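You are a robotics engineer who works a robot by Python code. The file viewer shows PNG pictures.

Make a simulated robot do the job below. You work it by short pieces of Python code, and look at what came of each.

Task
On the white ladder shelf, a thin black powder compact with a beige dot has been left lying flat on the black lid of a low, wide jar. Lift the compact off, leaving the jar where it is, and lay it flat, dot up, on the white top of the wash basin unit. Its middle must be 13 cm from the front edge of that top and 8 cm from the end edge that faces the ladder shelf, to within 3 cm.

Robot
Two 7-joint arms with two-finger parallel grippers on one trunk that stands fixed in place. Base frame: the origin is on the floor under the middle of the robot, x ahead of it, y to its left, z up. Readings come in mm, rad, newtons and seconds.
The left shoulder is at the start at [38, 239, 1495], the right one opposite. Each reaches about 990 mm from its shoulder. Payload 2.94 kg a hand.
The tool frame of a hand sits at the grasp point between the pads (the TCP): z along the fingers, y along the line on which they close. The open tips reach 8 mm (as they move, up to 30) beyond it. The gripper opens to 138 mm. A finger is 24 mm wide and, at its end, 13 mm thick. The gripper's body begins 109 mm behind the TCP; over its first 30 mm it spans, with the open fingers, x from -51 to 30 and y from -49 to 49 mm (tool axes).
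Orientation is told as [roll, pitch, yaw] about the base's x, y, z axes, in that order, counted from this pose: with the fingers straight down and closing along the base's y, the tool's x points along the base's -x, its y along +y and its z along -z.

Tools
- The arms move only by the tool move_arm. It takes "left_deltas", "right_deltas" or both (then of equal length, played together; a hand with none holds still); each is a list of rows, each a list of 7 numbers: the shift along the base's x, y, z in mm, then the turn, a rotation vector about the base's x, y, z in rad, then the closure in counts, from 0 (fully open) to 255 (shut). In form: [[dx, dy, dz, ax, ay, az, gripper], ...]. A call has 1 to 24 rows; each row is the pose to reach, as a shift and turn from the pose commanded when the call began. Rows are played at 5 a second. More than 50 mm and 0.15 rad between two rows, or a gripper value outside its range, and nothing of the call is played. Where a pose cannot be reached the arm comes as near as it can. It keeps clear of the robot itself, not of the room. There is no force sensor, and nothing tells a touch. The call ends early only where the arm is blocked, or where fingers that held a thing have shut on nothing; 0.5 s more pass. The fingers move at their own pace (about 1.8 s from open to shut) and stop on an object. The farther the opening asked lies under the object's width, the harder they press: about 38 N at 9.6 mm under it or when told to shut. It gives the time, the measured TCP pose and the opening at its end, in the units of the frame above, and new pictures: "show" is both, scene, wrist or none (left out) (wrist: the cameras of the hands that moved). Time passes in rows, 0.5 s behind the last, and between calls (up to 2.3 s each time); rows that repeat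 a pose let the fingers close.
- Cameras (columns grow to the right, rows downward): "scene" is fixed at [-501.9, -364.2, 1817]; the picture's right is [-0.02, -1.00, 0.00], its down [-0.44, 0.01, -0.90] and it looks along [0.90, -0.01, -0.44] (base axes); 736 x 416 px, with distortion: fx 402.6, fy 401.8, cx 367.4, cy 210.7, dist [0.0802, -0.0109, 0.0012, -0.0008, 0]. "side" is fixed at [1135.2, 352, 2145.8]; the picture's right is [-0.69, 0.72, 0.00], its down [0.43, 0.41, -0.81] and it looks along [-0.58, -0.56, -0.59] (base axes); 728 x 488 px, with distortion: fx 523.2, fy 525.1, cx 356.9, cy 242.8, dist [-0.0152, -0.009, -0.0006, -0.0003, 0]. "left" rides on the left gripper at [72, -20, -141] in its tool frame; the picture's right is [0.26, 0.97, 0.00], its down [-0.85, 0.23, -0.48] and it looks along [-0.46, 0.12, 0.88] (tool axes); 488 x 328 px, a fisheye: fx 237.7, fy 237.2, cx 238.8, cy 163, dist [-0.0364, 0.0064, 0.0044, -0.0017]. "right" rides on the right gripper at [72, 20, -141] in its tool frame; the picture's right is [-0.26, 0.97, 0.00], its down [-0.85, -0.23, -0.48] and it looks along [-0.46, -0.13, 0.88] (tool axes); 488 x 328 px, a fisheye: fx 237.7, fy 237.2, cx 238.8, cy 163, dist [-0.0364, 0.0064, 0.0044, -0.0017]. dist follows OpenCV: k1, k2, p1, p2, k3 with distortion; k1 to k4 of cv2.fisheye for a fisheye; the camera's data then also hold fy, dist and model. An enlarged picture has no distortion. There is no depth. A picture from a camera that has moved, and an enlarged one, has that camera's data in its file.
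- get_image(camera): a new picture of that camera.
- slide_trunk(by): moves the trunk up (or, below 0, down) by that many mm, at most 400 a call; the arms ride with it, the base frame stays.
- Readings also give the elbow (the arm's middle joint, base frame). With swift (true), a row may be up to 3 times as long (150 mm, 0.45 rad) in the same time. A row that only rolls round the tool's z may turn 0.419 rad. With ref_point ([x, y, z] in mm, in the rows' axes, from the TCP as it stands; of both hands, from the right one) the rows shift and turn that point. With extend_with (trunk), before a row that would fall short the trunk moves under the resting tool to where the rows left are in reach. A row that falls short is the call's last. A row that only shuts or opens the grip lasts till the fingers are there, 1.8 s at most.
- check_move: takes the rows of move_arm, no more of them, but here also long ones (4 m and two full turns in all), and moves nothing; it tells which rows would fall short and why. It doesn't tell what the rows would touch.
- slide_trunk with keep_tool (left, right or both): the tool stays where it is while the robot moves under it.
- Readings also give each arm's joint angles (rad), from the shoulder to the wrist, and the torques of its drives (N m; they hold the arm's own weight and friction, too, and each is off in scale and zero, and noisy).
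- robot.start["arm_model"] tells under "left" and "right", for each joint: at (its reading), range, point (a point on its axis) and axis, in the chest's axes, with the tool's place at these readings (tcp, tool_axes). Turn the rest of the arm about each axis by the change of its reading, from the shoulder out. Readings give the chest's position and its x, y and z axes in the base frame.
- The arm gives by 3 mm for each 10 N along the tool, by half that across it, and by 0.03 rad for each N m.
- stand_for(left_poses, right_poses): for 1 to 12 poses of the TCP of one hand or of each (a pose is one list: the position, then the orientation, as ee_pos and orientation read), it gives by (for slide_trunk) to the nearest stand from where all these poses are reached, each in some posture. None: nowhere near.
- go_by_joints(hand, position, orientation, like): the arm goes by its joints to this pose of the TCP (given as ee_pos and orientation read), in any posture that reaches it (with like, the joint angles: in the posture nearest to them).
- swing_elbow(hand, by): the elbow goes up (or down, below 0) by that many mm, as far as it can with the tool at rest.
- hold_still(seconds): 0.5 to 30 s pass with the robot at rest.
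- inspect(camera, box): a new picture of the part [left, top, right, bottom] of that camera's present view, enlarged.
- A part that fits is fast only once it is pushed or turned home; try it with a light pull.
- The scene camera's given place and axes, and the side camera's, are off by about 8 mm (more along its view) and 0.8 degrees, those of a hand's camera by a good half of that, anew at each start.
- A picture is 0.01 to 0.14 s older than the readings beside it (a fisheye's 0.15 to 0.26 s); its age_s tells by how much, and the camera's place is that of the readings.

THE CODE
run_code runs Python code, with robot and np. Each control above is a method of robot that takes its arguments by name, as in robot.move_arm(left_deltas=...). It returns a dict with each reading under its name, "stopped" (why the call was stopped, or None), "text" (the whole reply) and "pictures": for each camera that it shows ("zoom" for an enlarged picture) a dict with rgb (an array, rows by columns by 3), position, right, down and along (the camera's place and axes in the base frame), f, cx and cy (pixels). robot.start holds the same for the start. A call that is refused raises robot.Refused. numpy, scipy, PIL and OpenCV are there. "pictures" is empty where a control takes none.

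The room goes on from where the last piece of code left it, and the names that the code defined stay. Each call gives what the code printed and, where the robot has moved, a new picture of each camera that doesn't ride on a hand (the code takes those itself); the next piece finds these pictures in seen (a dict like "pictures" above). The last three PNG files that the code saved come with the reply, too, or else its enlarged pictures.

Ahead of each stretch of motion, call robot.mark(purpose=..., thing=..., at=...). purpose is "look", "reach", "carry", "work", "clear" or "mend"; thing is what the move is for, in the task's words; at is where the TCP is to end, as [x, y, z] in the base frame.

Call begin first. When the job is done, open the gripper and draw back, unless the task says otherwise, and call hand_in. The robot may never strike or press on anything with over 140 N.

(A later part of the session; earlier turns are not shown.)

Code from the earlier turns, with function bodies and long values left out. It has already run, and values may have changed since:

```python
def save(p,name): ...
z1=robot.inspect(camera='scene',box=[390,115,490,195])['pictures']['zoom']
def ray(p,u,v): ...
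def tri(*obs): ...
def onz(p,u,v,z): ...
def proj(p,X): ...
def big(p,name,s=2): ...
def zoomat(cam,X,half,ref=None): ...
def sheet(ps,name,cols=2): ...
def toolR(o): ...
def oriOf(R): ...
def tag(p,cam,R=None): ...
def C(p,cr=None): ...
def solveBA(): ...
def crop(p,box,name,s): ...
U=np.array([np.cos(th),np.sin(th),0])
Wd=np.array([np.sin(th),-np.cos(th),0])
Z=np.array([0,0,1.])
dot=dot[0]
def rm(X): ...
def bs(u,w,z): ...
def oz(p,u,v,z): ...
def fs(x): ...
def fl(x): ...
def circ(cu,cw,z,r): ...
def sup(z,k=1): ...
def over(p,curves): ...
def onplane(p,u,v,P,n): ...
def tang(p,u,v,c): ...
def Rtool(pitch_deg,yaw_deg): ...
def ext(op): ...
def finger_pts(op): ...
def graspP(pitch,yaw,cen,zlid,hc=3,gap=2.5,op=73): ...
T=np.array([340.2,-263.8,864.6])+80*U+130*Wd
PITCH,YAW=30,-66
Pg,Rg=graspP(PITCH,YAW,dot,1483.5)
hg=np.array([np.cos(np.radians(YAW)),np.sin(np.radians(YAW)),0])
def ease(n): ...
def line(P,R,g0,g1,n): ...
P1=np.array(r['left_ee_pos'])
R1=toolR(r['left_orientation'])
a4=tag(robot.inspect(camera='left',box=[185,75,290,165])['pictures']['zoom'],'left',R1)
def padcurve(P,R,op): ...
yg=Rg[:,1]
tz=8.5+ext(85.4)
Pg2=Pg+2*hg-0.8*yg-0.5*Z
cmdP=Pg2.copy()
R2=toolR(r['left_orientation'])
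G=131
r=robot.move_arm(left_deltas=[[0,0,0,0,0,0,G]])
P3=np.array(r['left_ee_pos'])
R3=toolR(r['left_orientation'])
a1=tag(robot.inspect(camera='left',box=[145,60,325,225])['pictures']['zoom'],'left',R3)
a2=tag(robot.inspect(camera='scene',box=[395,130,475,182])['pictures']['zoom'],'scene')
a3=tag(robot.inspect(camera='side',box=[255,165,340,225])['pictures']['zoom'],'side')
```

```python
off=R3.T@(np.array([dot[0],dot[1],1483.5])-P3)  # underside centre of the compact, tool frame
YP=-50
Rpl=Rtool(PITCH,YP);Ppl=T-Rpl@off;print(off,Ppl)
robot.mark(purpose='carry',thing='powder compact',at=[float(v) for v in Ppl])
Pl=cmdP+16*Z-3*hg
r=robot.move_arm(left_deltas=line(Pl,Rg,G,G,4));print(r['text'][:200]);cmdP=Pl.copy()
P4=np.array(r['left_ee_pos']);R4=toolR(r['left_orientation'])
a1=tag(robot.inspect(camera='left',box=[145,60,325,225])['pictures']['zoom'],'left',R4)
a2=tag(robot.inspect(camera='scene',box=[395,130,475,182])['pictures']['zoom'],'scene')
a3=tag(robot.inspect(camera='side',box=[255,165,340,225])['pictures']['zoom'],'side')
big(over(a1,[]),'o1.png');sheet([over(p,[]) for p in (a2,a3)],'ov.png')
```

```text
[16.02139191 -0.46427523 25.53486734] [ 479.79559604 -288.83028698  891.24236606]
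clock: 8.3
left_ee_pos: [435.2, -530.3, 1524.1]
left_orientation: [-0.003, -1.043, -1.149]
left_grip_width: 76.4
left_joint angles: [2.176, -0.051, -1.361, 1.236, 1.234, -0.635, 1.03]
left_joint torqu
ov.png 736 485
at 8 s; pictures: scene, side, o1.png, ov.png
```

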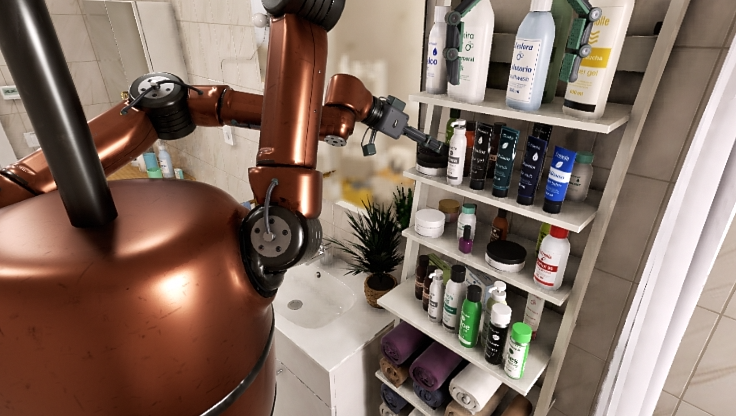

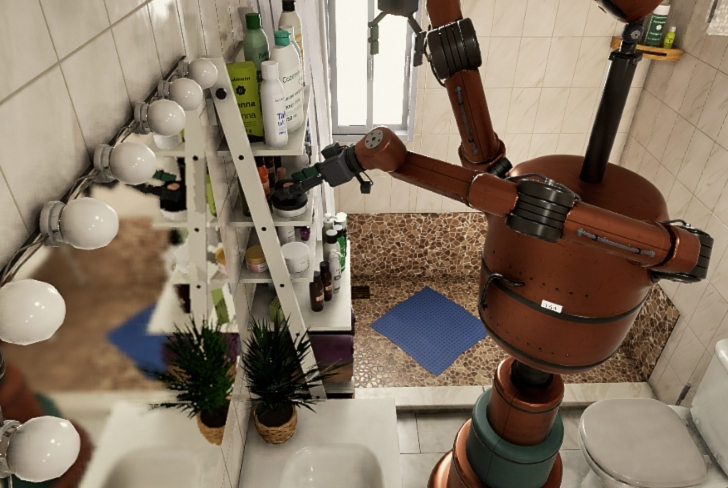

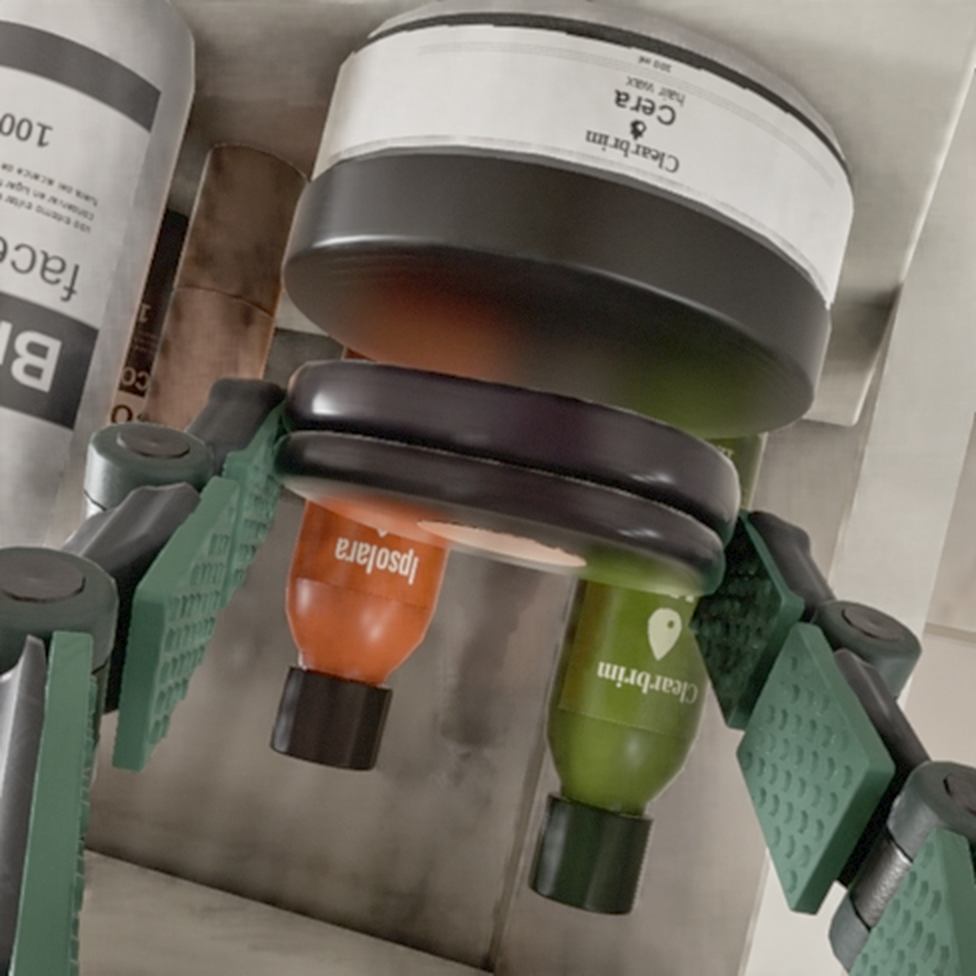

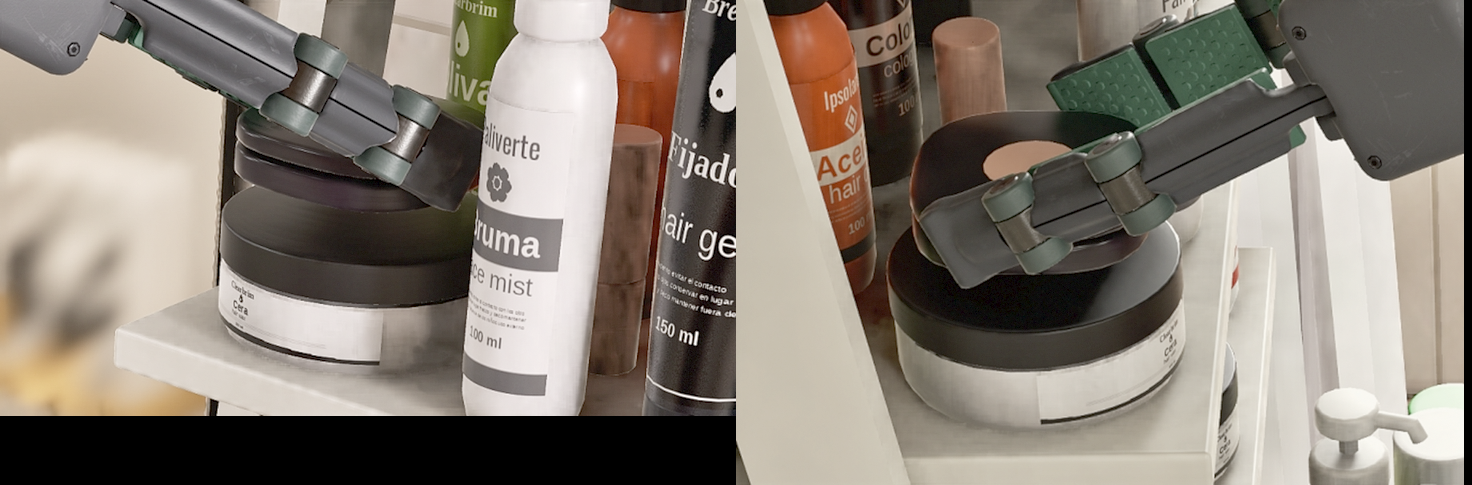

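```python
from scipy.interpolate import BSpline
Rpl=Rg;Ppl=T-R3@off;print(Ppl,rm(Ppl))
Pab=Ppl+22*Z
ctrl=np.array([cmdP,cmdP-60*hg+3*Z,cmdP-150*hg+3*Z,bs(175,-205,1420),bs(222,-232,1200),bs(225,-236,1060),Pab+45*Z-12*hg,Pab])
k=3;n=len(ctrl);kn=np.r_[[0]*k,np.linspace(0,1,n-k+1),[1]*k]
cur=BSpline(kn,ctrl,k)(np.linspace(0,1,2000));sl=np.r_[0,np.cumsum(np.linalg.norm(np.diff(cur,axis=0),axis=1))]
v=np.array([.2,.45,.65,.85]+[1]*15+[.9,.75,.55,.35,.15]);ss=np.cumsum(v)/v.sum()*sl[-1]
path=np.stack([np.interp(ss,sl,cur[:,i]) for i in range(3)],1)
print(sl[-1],np.diff(ss).max());print(rm(path))
rows=[[*map(float,p-cmdP),0,0,0,G] for p in path]
print(robot.check_move(left_deltas=rows)['text'])
```

```text
[ 483.30526928 -286.93235538  891.3       ] [ 211.2 -155.6  891.3]
817.806285763073 41.19930910645206
[[   7.9  -23.1 1526.3]
 [  14.5  -40.5 1527. ]
 [  24.4  -65.3 1527.3]
 [  38.8  -97.2 1525.4]
 [  59.8 -131.4 1516.7]
 [  85.7 -157.8 1498.9]
 [ 112.7 -176.1 1473.9]
 [ 137.6 -189.3 1443.9]
 [ 158.9 -199.2 1410.1]
 [ 175.8 -207.2 1373.4]
 [ 189.  -213.8 1335. ]
 [ 199.5 -219.4 1295.6]
 [ 207.9 -224.1 1255.5]
 [ 214.4 -228.  1215. ]
 [ 219.3 -230.9 1174.2]
 [ 222.1 -231.3 1133.1]
 [ 222.9 -227.  1092.2]
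 [ 221.9 -216.1 1052.5]
 [ 219.8 -199.9 1014.8]
 [ 217.3 -183.5  981.6]
 [ 215.  -170.3  953.8]
 [ 213.1 -161.7  932.9]
 [ 211.8 -157.2  919.2]
 [ 211.2 -155.6  913.3]]
every row is in reach
at 8 s; pictures: scene, side
```

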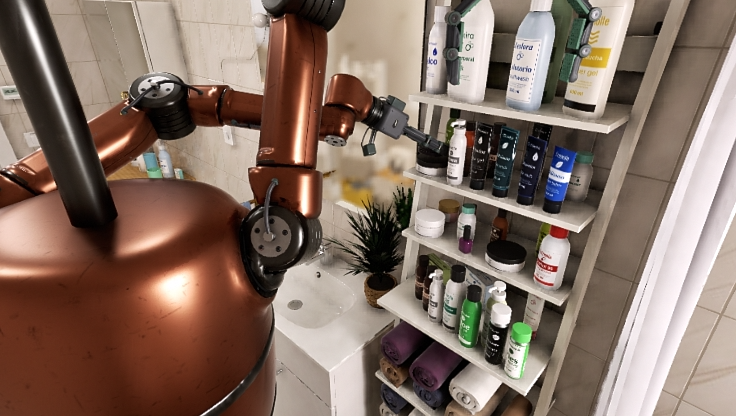

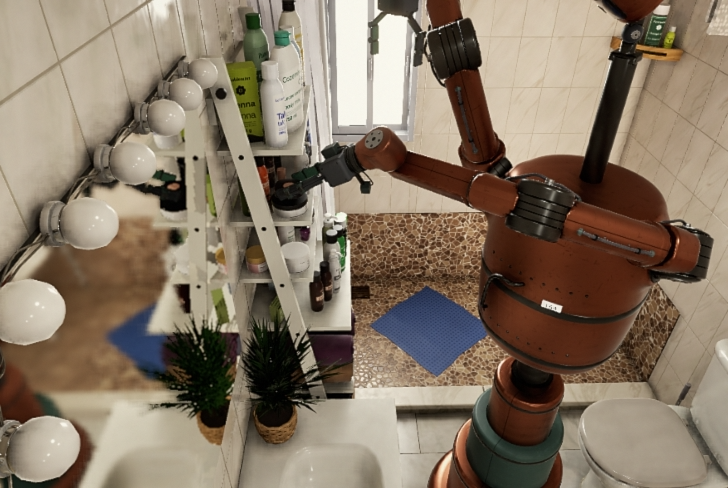

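```python
robot.mark(purpose='carry',thing='powder compact',at=[float(v) for v in Ppl])
r=robot.move_arm(left_deltas=rows);print(r['text']);cmdP=path[-1].copy();print(cmdP)
P5=np.array(r['left_ee_pos']);R5=toolR(r['left_orientation'])
L5=tag(robot.get_image(camera='left')['pictures']['left'],'left',R5);big(L5,'L5.png')
a1=tag(robot.inspect(camera='left',box=[145,60,325,225])['pictures']['zoom'],'left',R5)
a2=tag(zoomat('scene',T+20*Z,32),'scene');a3=tag(zoomat('side',T+20*Z,40),'side')
big(over(a1,[]),'o1.png');sheet([over(p,[([T+36*np.cos(t)*U+36*np.sin(t)*Wd for t in np.linspace(0,6.28,60)],'red')]) for p in (a2,a3)],'ov.png')
```

```text
clock: 13.7
left_ee_pos: [481.9, -286.4, 910.0]
left_orientation: [-0.003, -1.043, -1.148]
left_grip_width: 76.4
left_joint angles: [0.677, 0.063, -1.489, 1.031, -0.438, -0.134, 1.258]
left_joint torques: [24.82, -3.52, 5.85, 6.12, -0.3, 0.32, 0.19]
left_elbow: [258.2, 218.5, 1166.0]
right_ee_pos: [37.7, -559.2, 1737.2]
right_orientation: [0.0, 0.0, 0.0]
right_grip_width: 138.1
right_joint angles: [2.628, 0.613, 0.909, 1.508, 0.393, 1.943, 0.838]
right_joint torques: [5.09, -7.96, -4.33, -7.74, 1.08, -0.03, 0.0]
right_elbow: [185.9, -278.1, 1836.9]
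left joints allow a turn about the tool's z of: [6.109, -2.618]
trunk travel left (down, up): [-632.0, 102.0]
chest position: [1.5, -0.8, 1462.3]
chest axes: [[1.0, 0.0, -0.0025], [0.0, 1.0, 0.0003], [0.0025, -0.0003, 1.0]]
[ 483.30526928 -286.93235538  913.3       ]
ov.png 736 485
at 14 s; pictures: scene, side, L5.png, o1.png, ov.png
```

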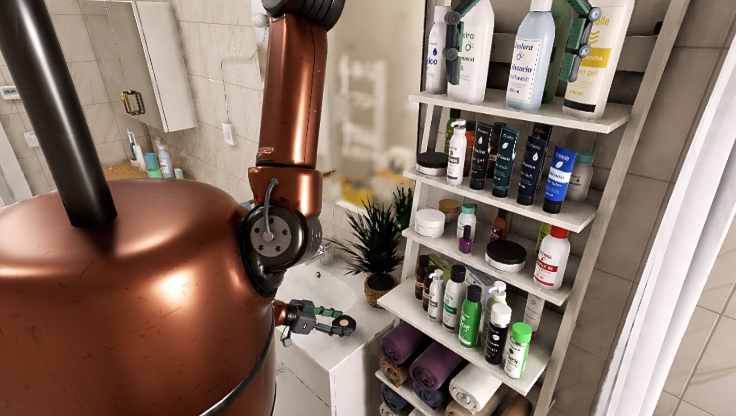

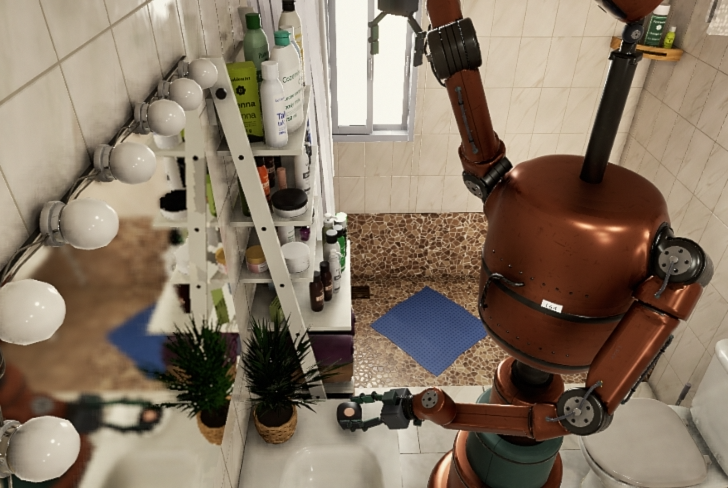

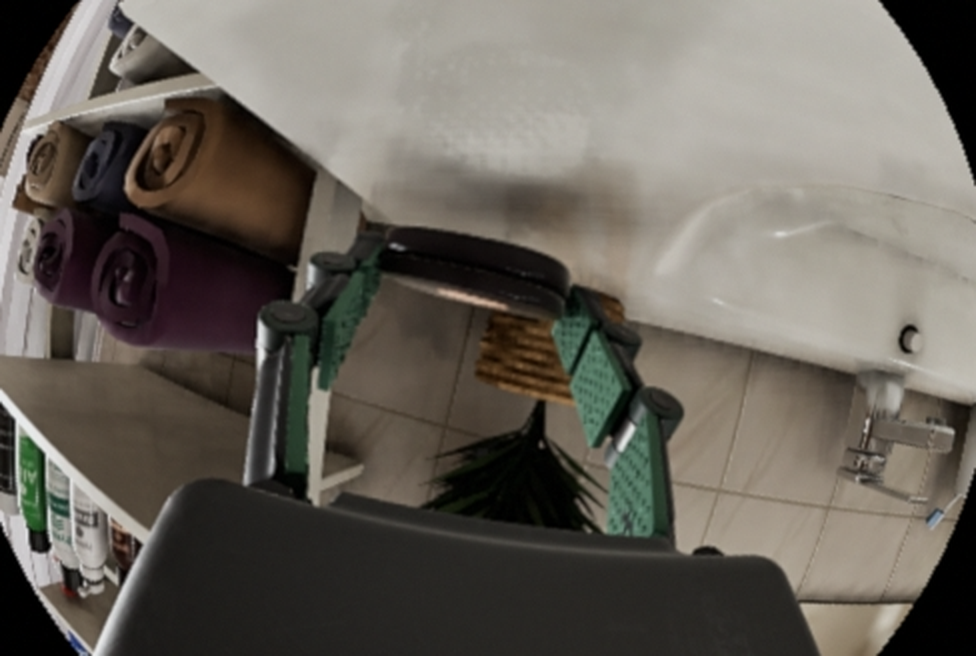

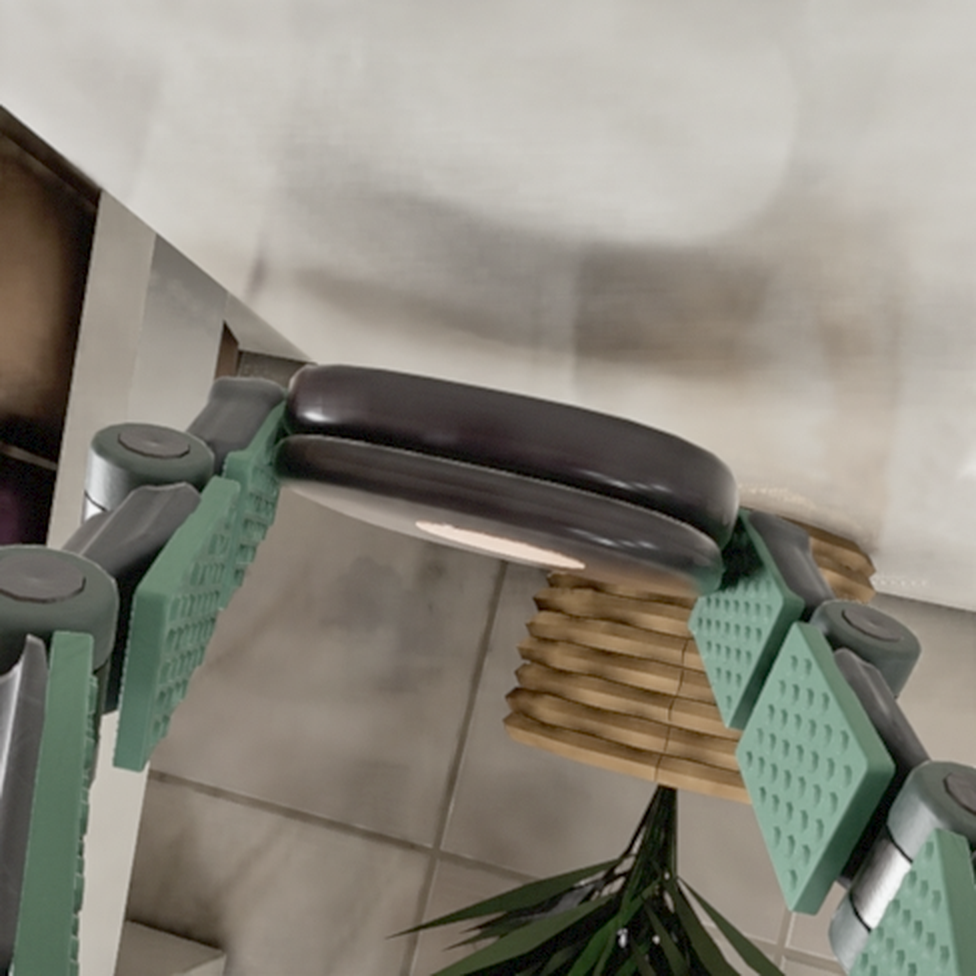

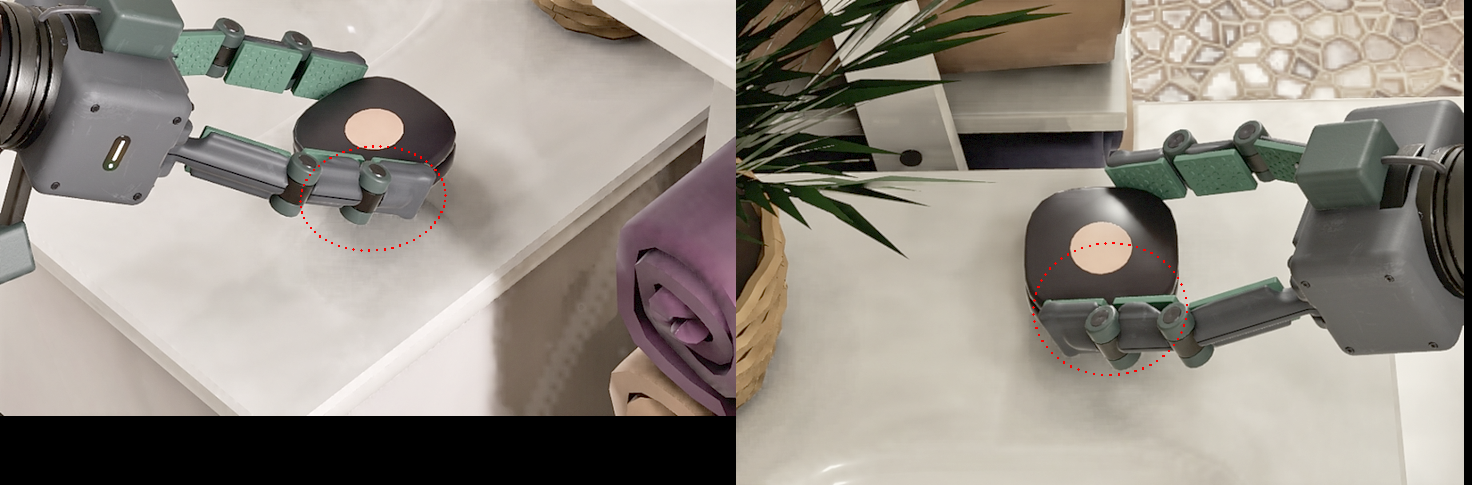

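```python
d=tri((C(a2),374,129),(C(a3),1101-736,248));print('dot seen',d,'dot by arm',(P5+R5@off+18.7*Z).round(1))
BC=np.array([340.2,-263.8,864.6])
for u,v in[(2,106),(103,190),(230,293)]:
    print(rm(onplane(a1,u/2,v/2,BC,U)))
for u,v in[(130,12),(200,72)]:
    print(rm(onplane(L5,u/2,v/2,BC,U)))
print('from end, front',(d[0]-BC)@U,(d[0]-BC)@Wd)
```

```text
dot seen (array([ 490. , -302.5,  907.9]), [1.0, 1.0]) dot by arm [ 487.1 -299.4  902. ]
[ 125.8 -180.4  858.8]
[ 125.8 -153.7  859.2]
[ 125.8 -105.9  859.3]
[ 125.8 -271.1  856.5]
[ 125.8 -236.   858.5]
from end, front 79.25638618740777 132.8764661198983
at 14 s; pictures: none, as the robot has not moved
```

```python
dP=-24.5*Z-2.9*Wd+0.7*U
Pd=cmdP+dP
robot.mark(purpose='carry',thing='powder compact',at=[float(v) for v in P5+dP])
r=robot.move_arm(left_deltas=line(Pd,Rg,G,G,6));print(r['text'][:300]);cmdP=Pd.copy();print(cmdP,P5+dP)
P6=np.array(r['left_ee_pos']);R6=toolR(r['left_orientation'])
a1=tag(robot.inspect(camera='left',box=[145,60,325,225])['pictures']['zoom'],'left',R6)
a2=tag(zoomat('scene',T+10*Z,26),'scene');a3=tag(zoomat('side',T+10*Z,34),'side')
big(a1,'o1.png');sheet([a2,a3],'ov.png')
```

```text
clock: 15.3
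left_ee_pos: [482.8, -283.7, 886.8]
left_orientation: [-0.003, -1.043, -1.149]
left_grip_width: 76.4
left_joint angles: [0.606, 0.017, -1.408, 0.929, -0.487, -0.058, 1.19]
left_joint torques: [22.32, -5.23, 5.47, 6.06, -0.31, 0.55, 0.11]
left_elbow: [235.7, 205.4, 1152.5]
right_ee_pos: [
[ 481.76298427 -284.37866061  888.8       ] [ 480.35771499 -283.84630523  885.5       ]
ov.png 736 485
at 15 s; pictures: scene, side, o1.png, ov.png
```

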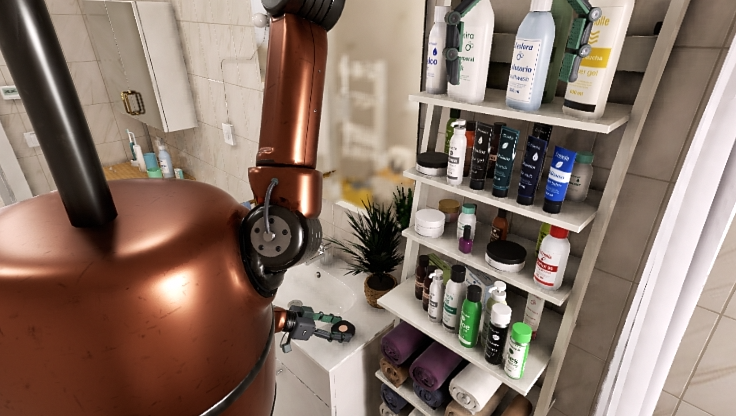

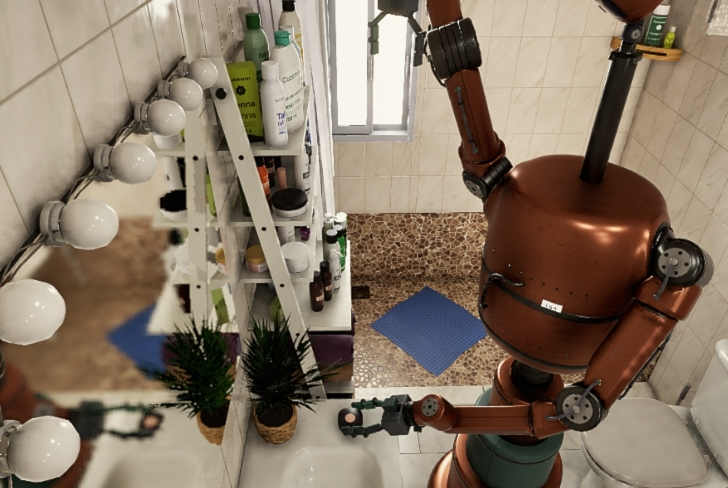

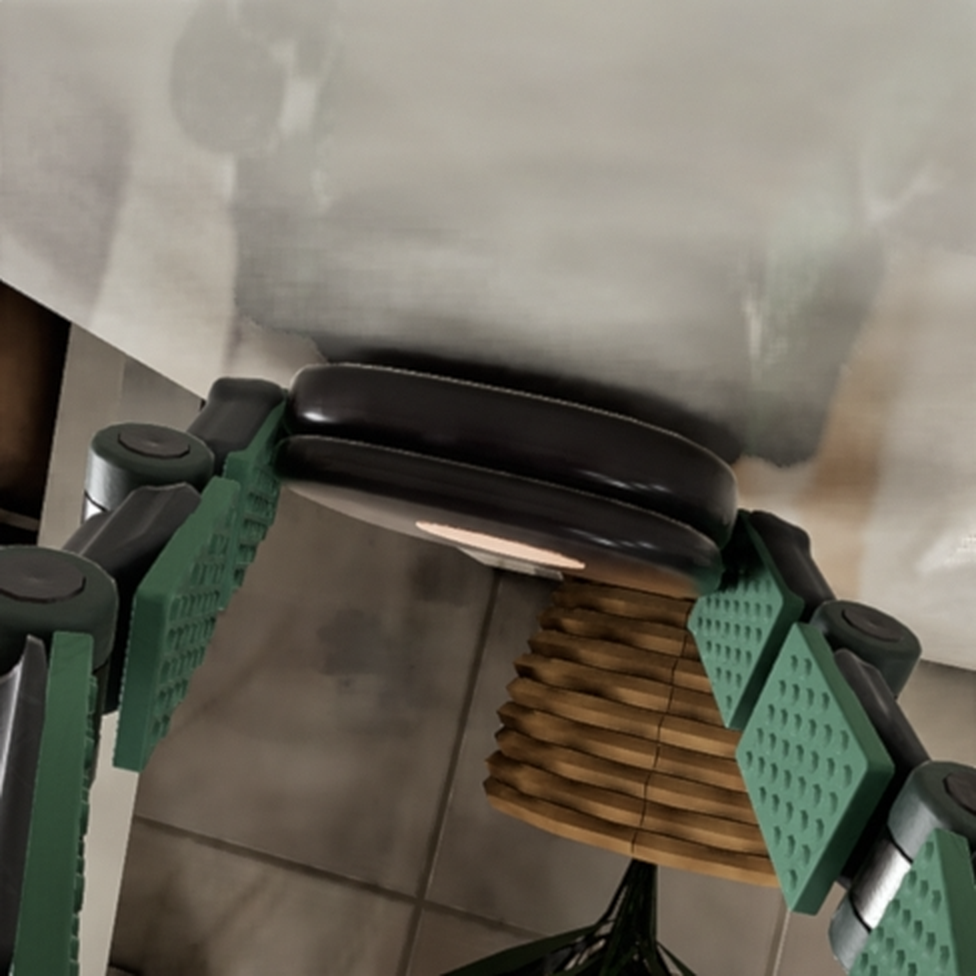

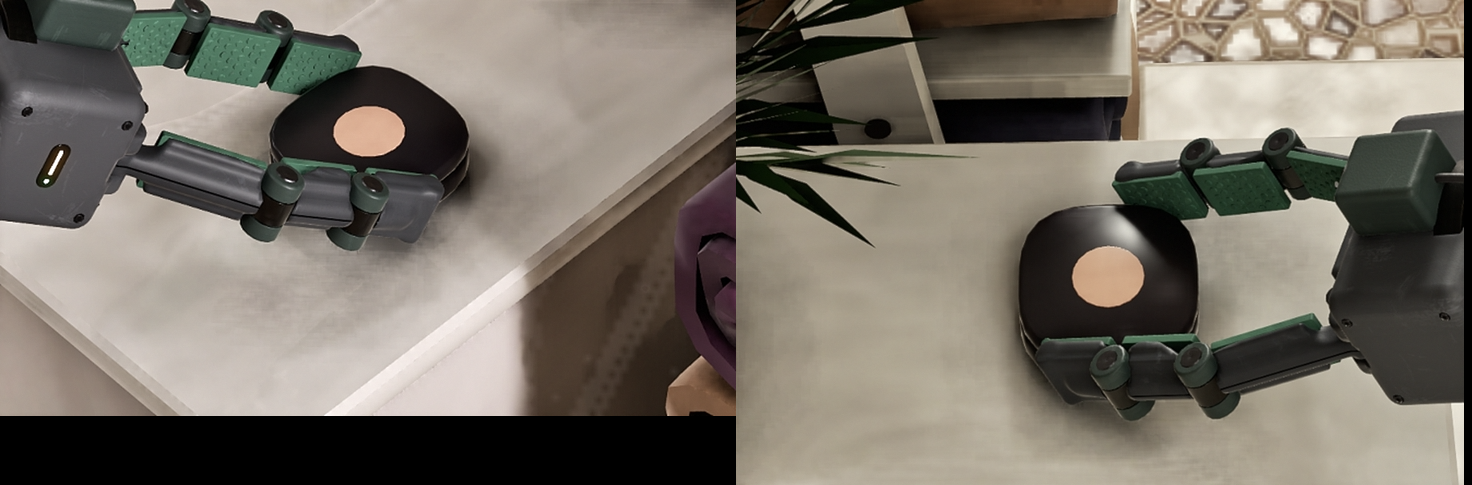

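```python
d=tri((C(a2),369,131),(C(a3),1108-736,276));print('dot seen',d,'above top',d[0][2]-864.6,'underside by arm',(P6+R6@off).round(1))
for u,v in[(2,281),(70,322),(200,400)]:
    print(rm(onplane(a1,u/2,v/2,BC,U)))
print('from end, front',(d[0]-BC)@U,(d[0]-BC)@Wd)
Pout=cmdP-85*hg+85*Z
print(robot.check_move(left_deltas=line(Pout,Rg,75,75,7))['text'])
```

```text
dot seen (array([ 489.9, -299.3,  884.7]), [0.9, 0.9]) above top 20.100000000000023 underside by arm [ 488.  -296.7  860.1]
[ 125.8 -171.6  856.7]
[ 125.8 -153.6  857. ]
[ 125.8 -107.   857.6]
from end, front 81.43616928901406 130.53156833322367
every row is in reach
at 15 s; pictures: scene, side
```

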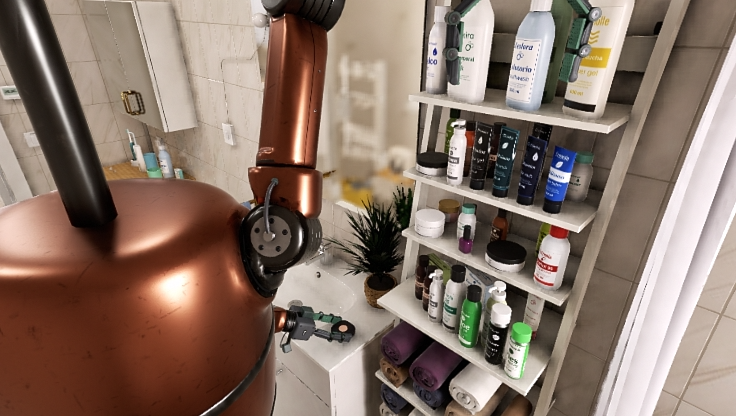

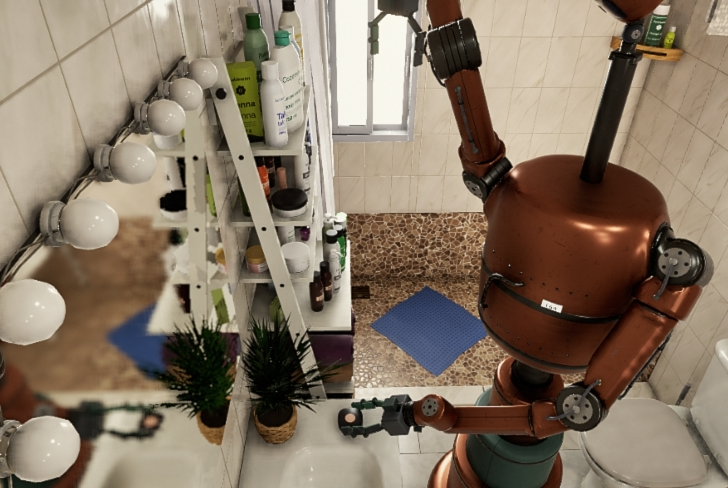

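```python
robot.mark(purpose='carry',thing='powder compact',at=[float(v) for v in P6-2*Z])
r=robot.move_arm(left_deltas=[[0,0,-2,0,0,0,G]]);cmdP=cmdP-2*Z;print(r['text'][:260])
Pout=cmdP-90*hg+90*Z
robot.mark(purpose='clear',thing='powder compact',at=[float(v) for v in Pout])
r=robot.move_arm(left_deltas=[[0,0,0,0,0,0,75]]+line(Pout,Rg,75,0,8));cmdP=Pout.copy();print(r['text'][:260])
P7=np.array(r['left_ee_pos']);R7=toolR(r['left_orientation'])
L7=tag(robot.get_image(camera='left')['pictures']['left'],'left',R7);big(L7,'L7.png')
a2=tag(robot.inspect(camera='scene',box=[295,305,405,385])['pictures']['zoom'],'scene');a3=tag(robot.inspect(camera='side',box=[305,380,420,457])['pictures']['zoom'],'side')
e1=robot.inspect(camera='scene',box=[390,115,490,195])['pictures']['zoom']
sheet([a2,a3,z1,e1],'ov.png')
```

```text
clock: 15.9
left_ee_pos: [480.6, -283.5, 886.3]
left_orientation: [-0.004, -1.045, -1.149]
left_grip_width: 76.4
left_joint angles: [0.6, 0.012, -1.401, 0.922, -0.492, -0.054, 1.185]
left_joint torques: [21.31, -4.94, 4.36, 5.61, -0.31, 0.6, 0.06]
left_elbow: 
clock: 18.6
left_ee_pos: [444.7, -202.4, 975.0]
left_orientation: [0.002, -1.042, -1.157]
left_grip_width: 137.9
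left_joint angles: [0.77, 0.398, -1.628, 1.566, -0.387, -0.361, 1.339]
left_joint torques: [23.08, 0.92, 7.96, 5.56, -0.61, 0.25, 0.21]
left_elbow:
ov.png 736 485
at 19 s; pictures: scene, side, L7.png, ov.png
```

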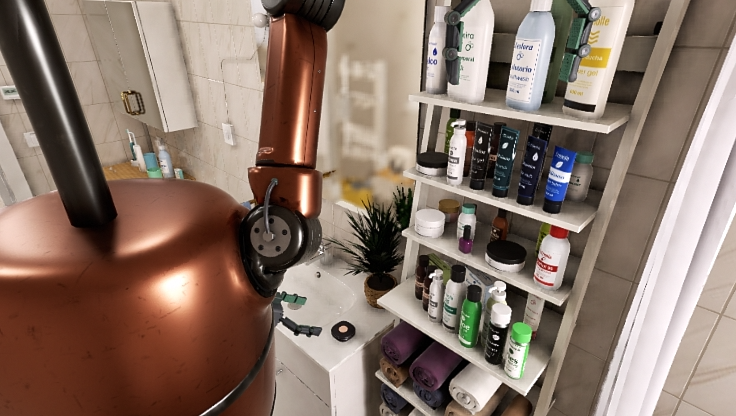

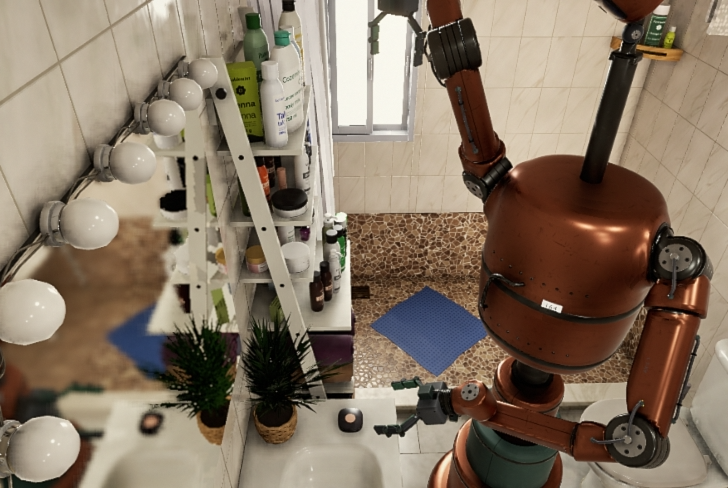

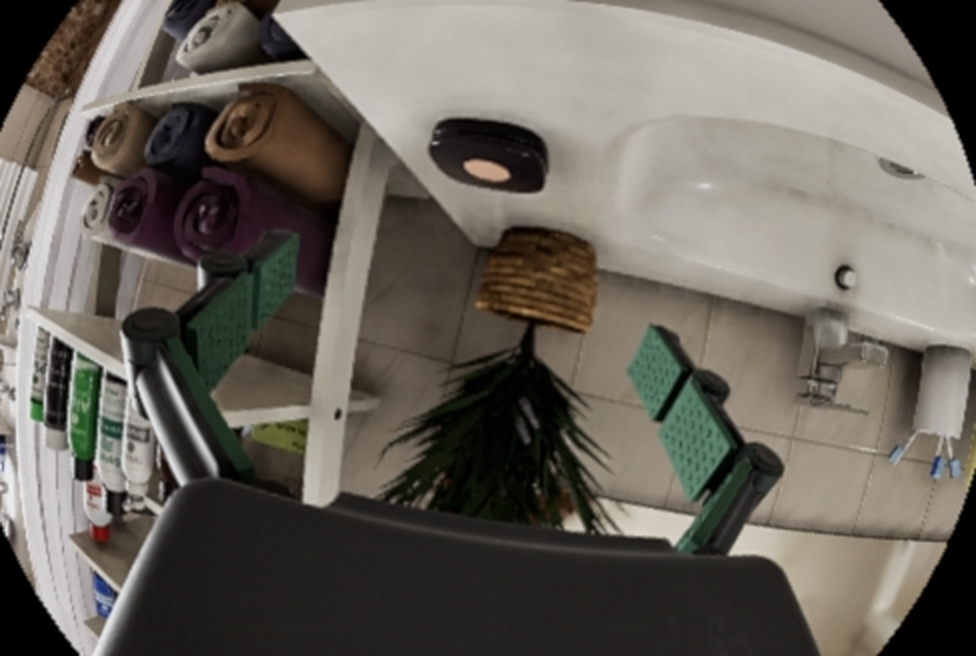

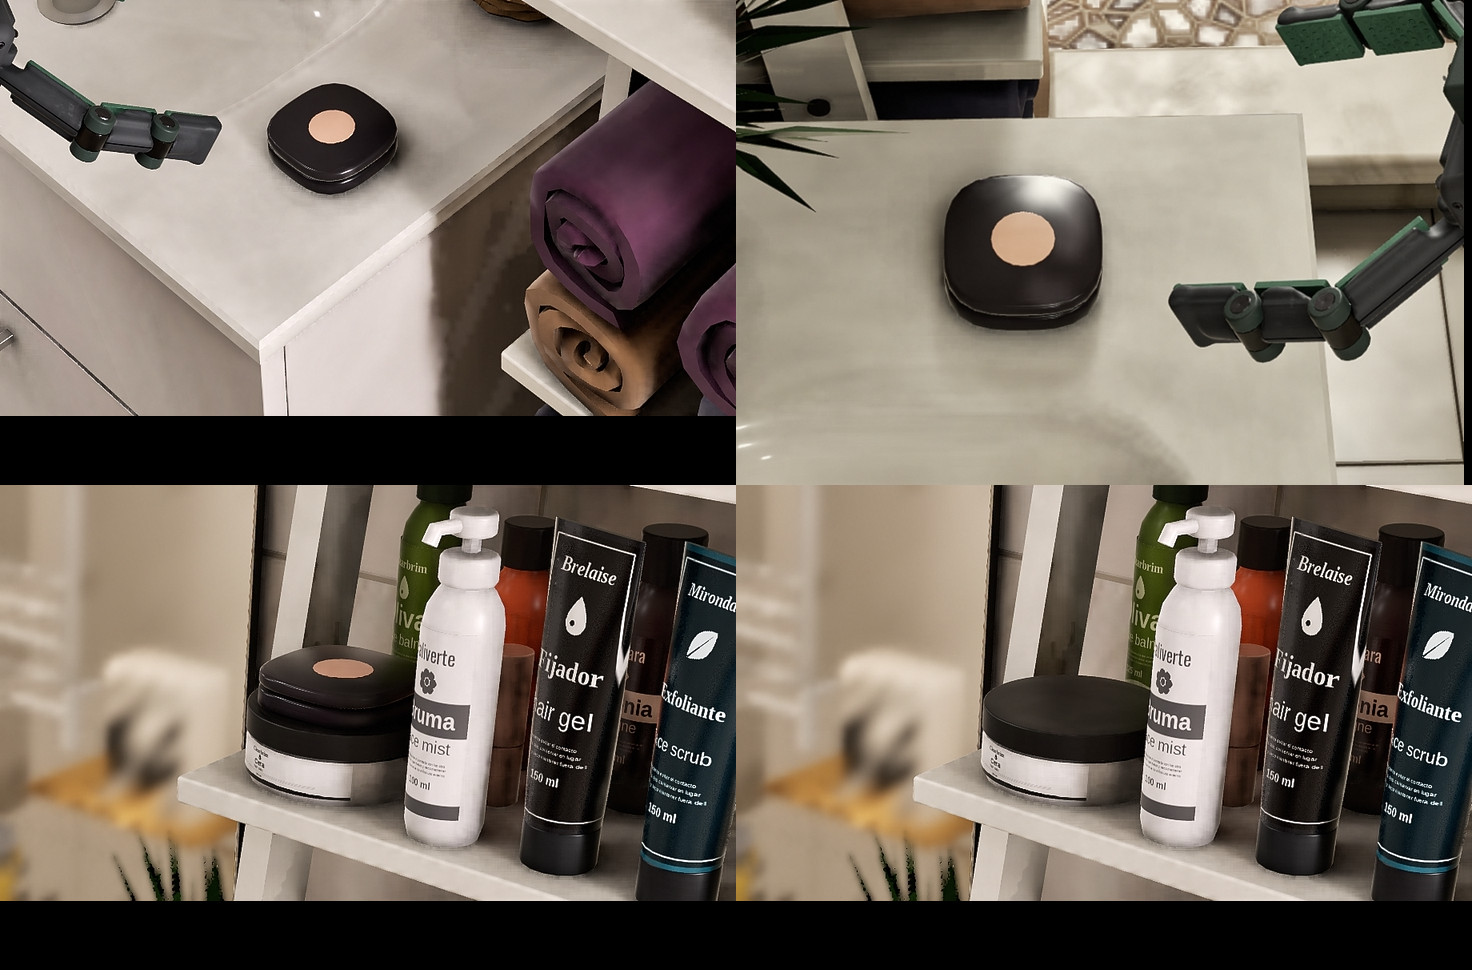

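```python
d=tri((C(a2),331,127),(C(a3),1023-736,238));c=tri((C(a2),261,340),(C(a3),1301-736,114))
e=d[0]-c[0];print(d,c,'from end',e@U,'from front',e@Wd,'height',e[2])
```

```text
(array([ 488.7, -299.4,  882.7]), [1.3, 1.3]) (array([ 340.4, -263.4,  864.8]), [0.6, 0.6]) from end 80.08935267418663 from front 129.90221548622546 height 17.90000000000009
at 19 s; pictures: none, as the robot has not moved
```

Request:
hand_in()

```text
Handed in.
```

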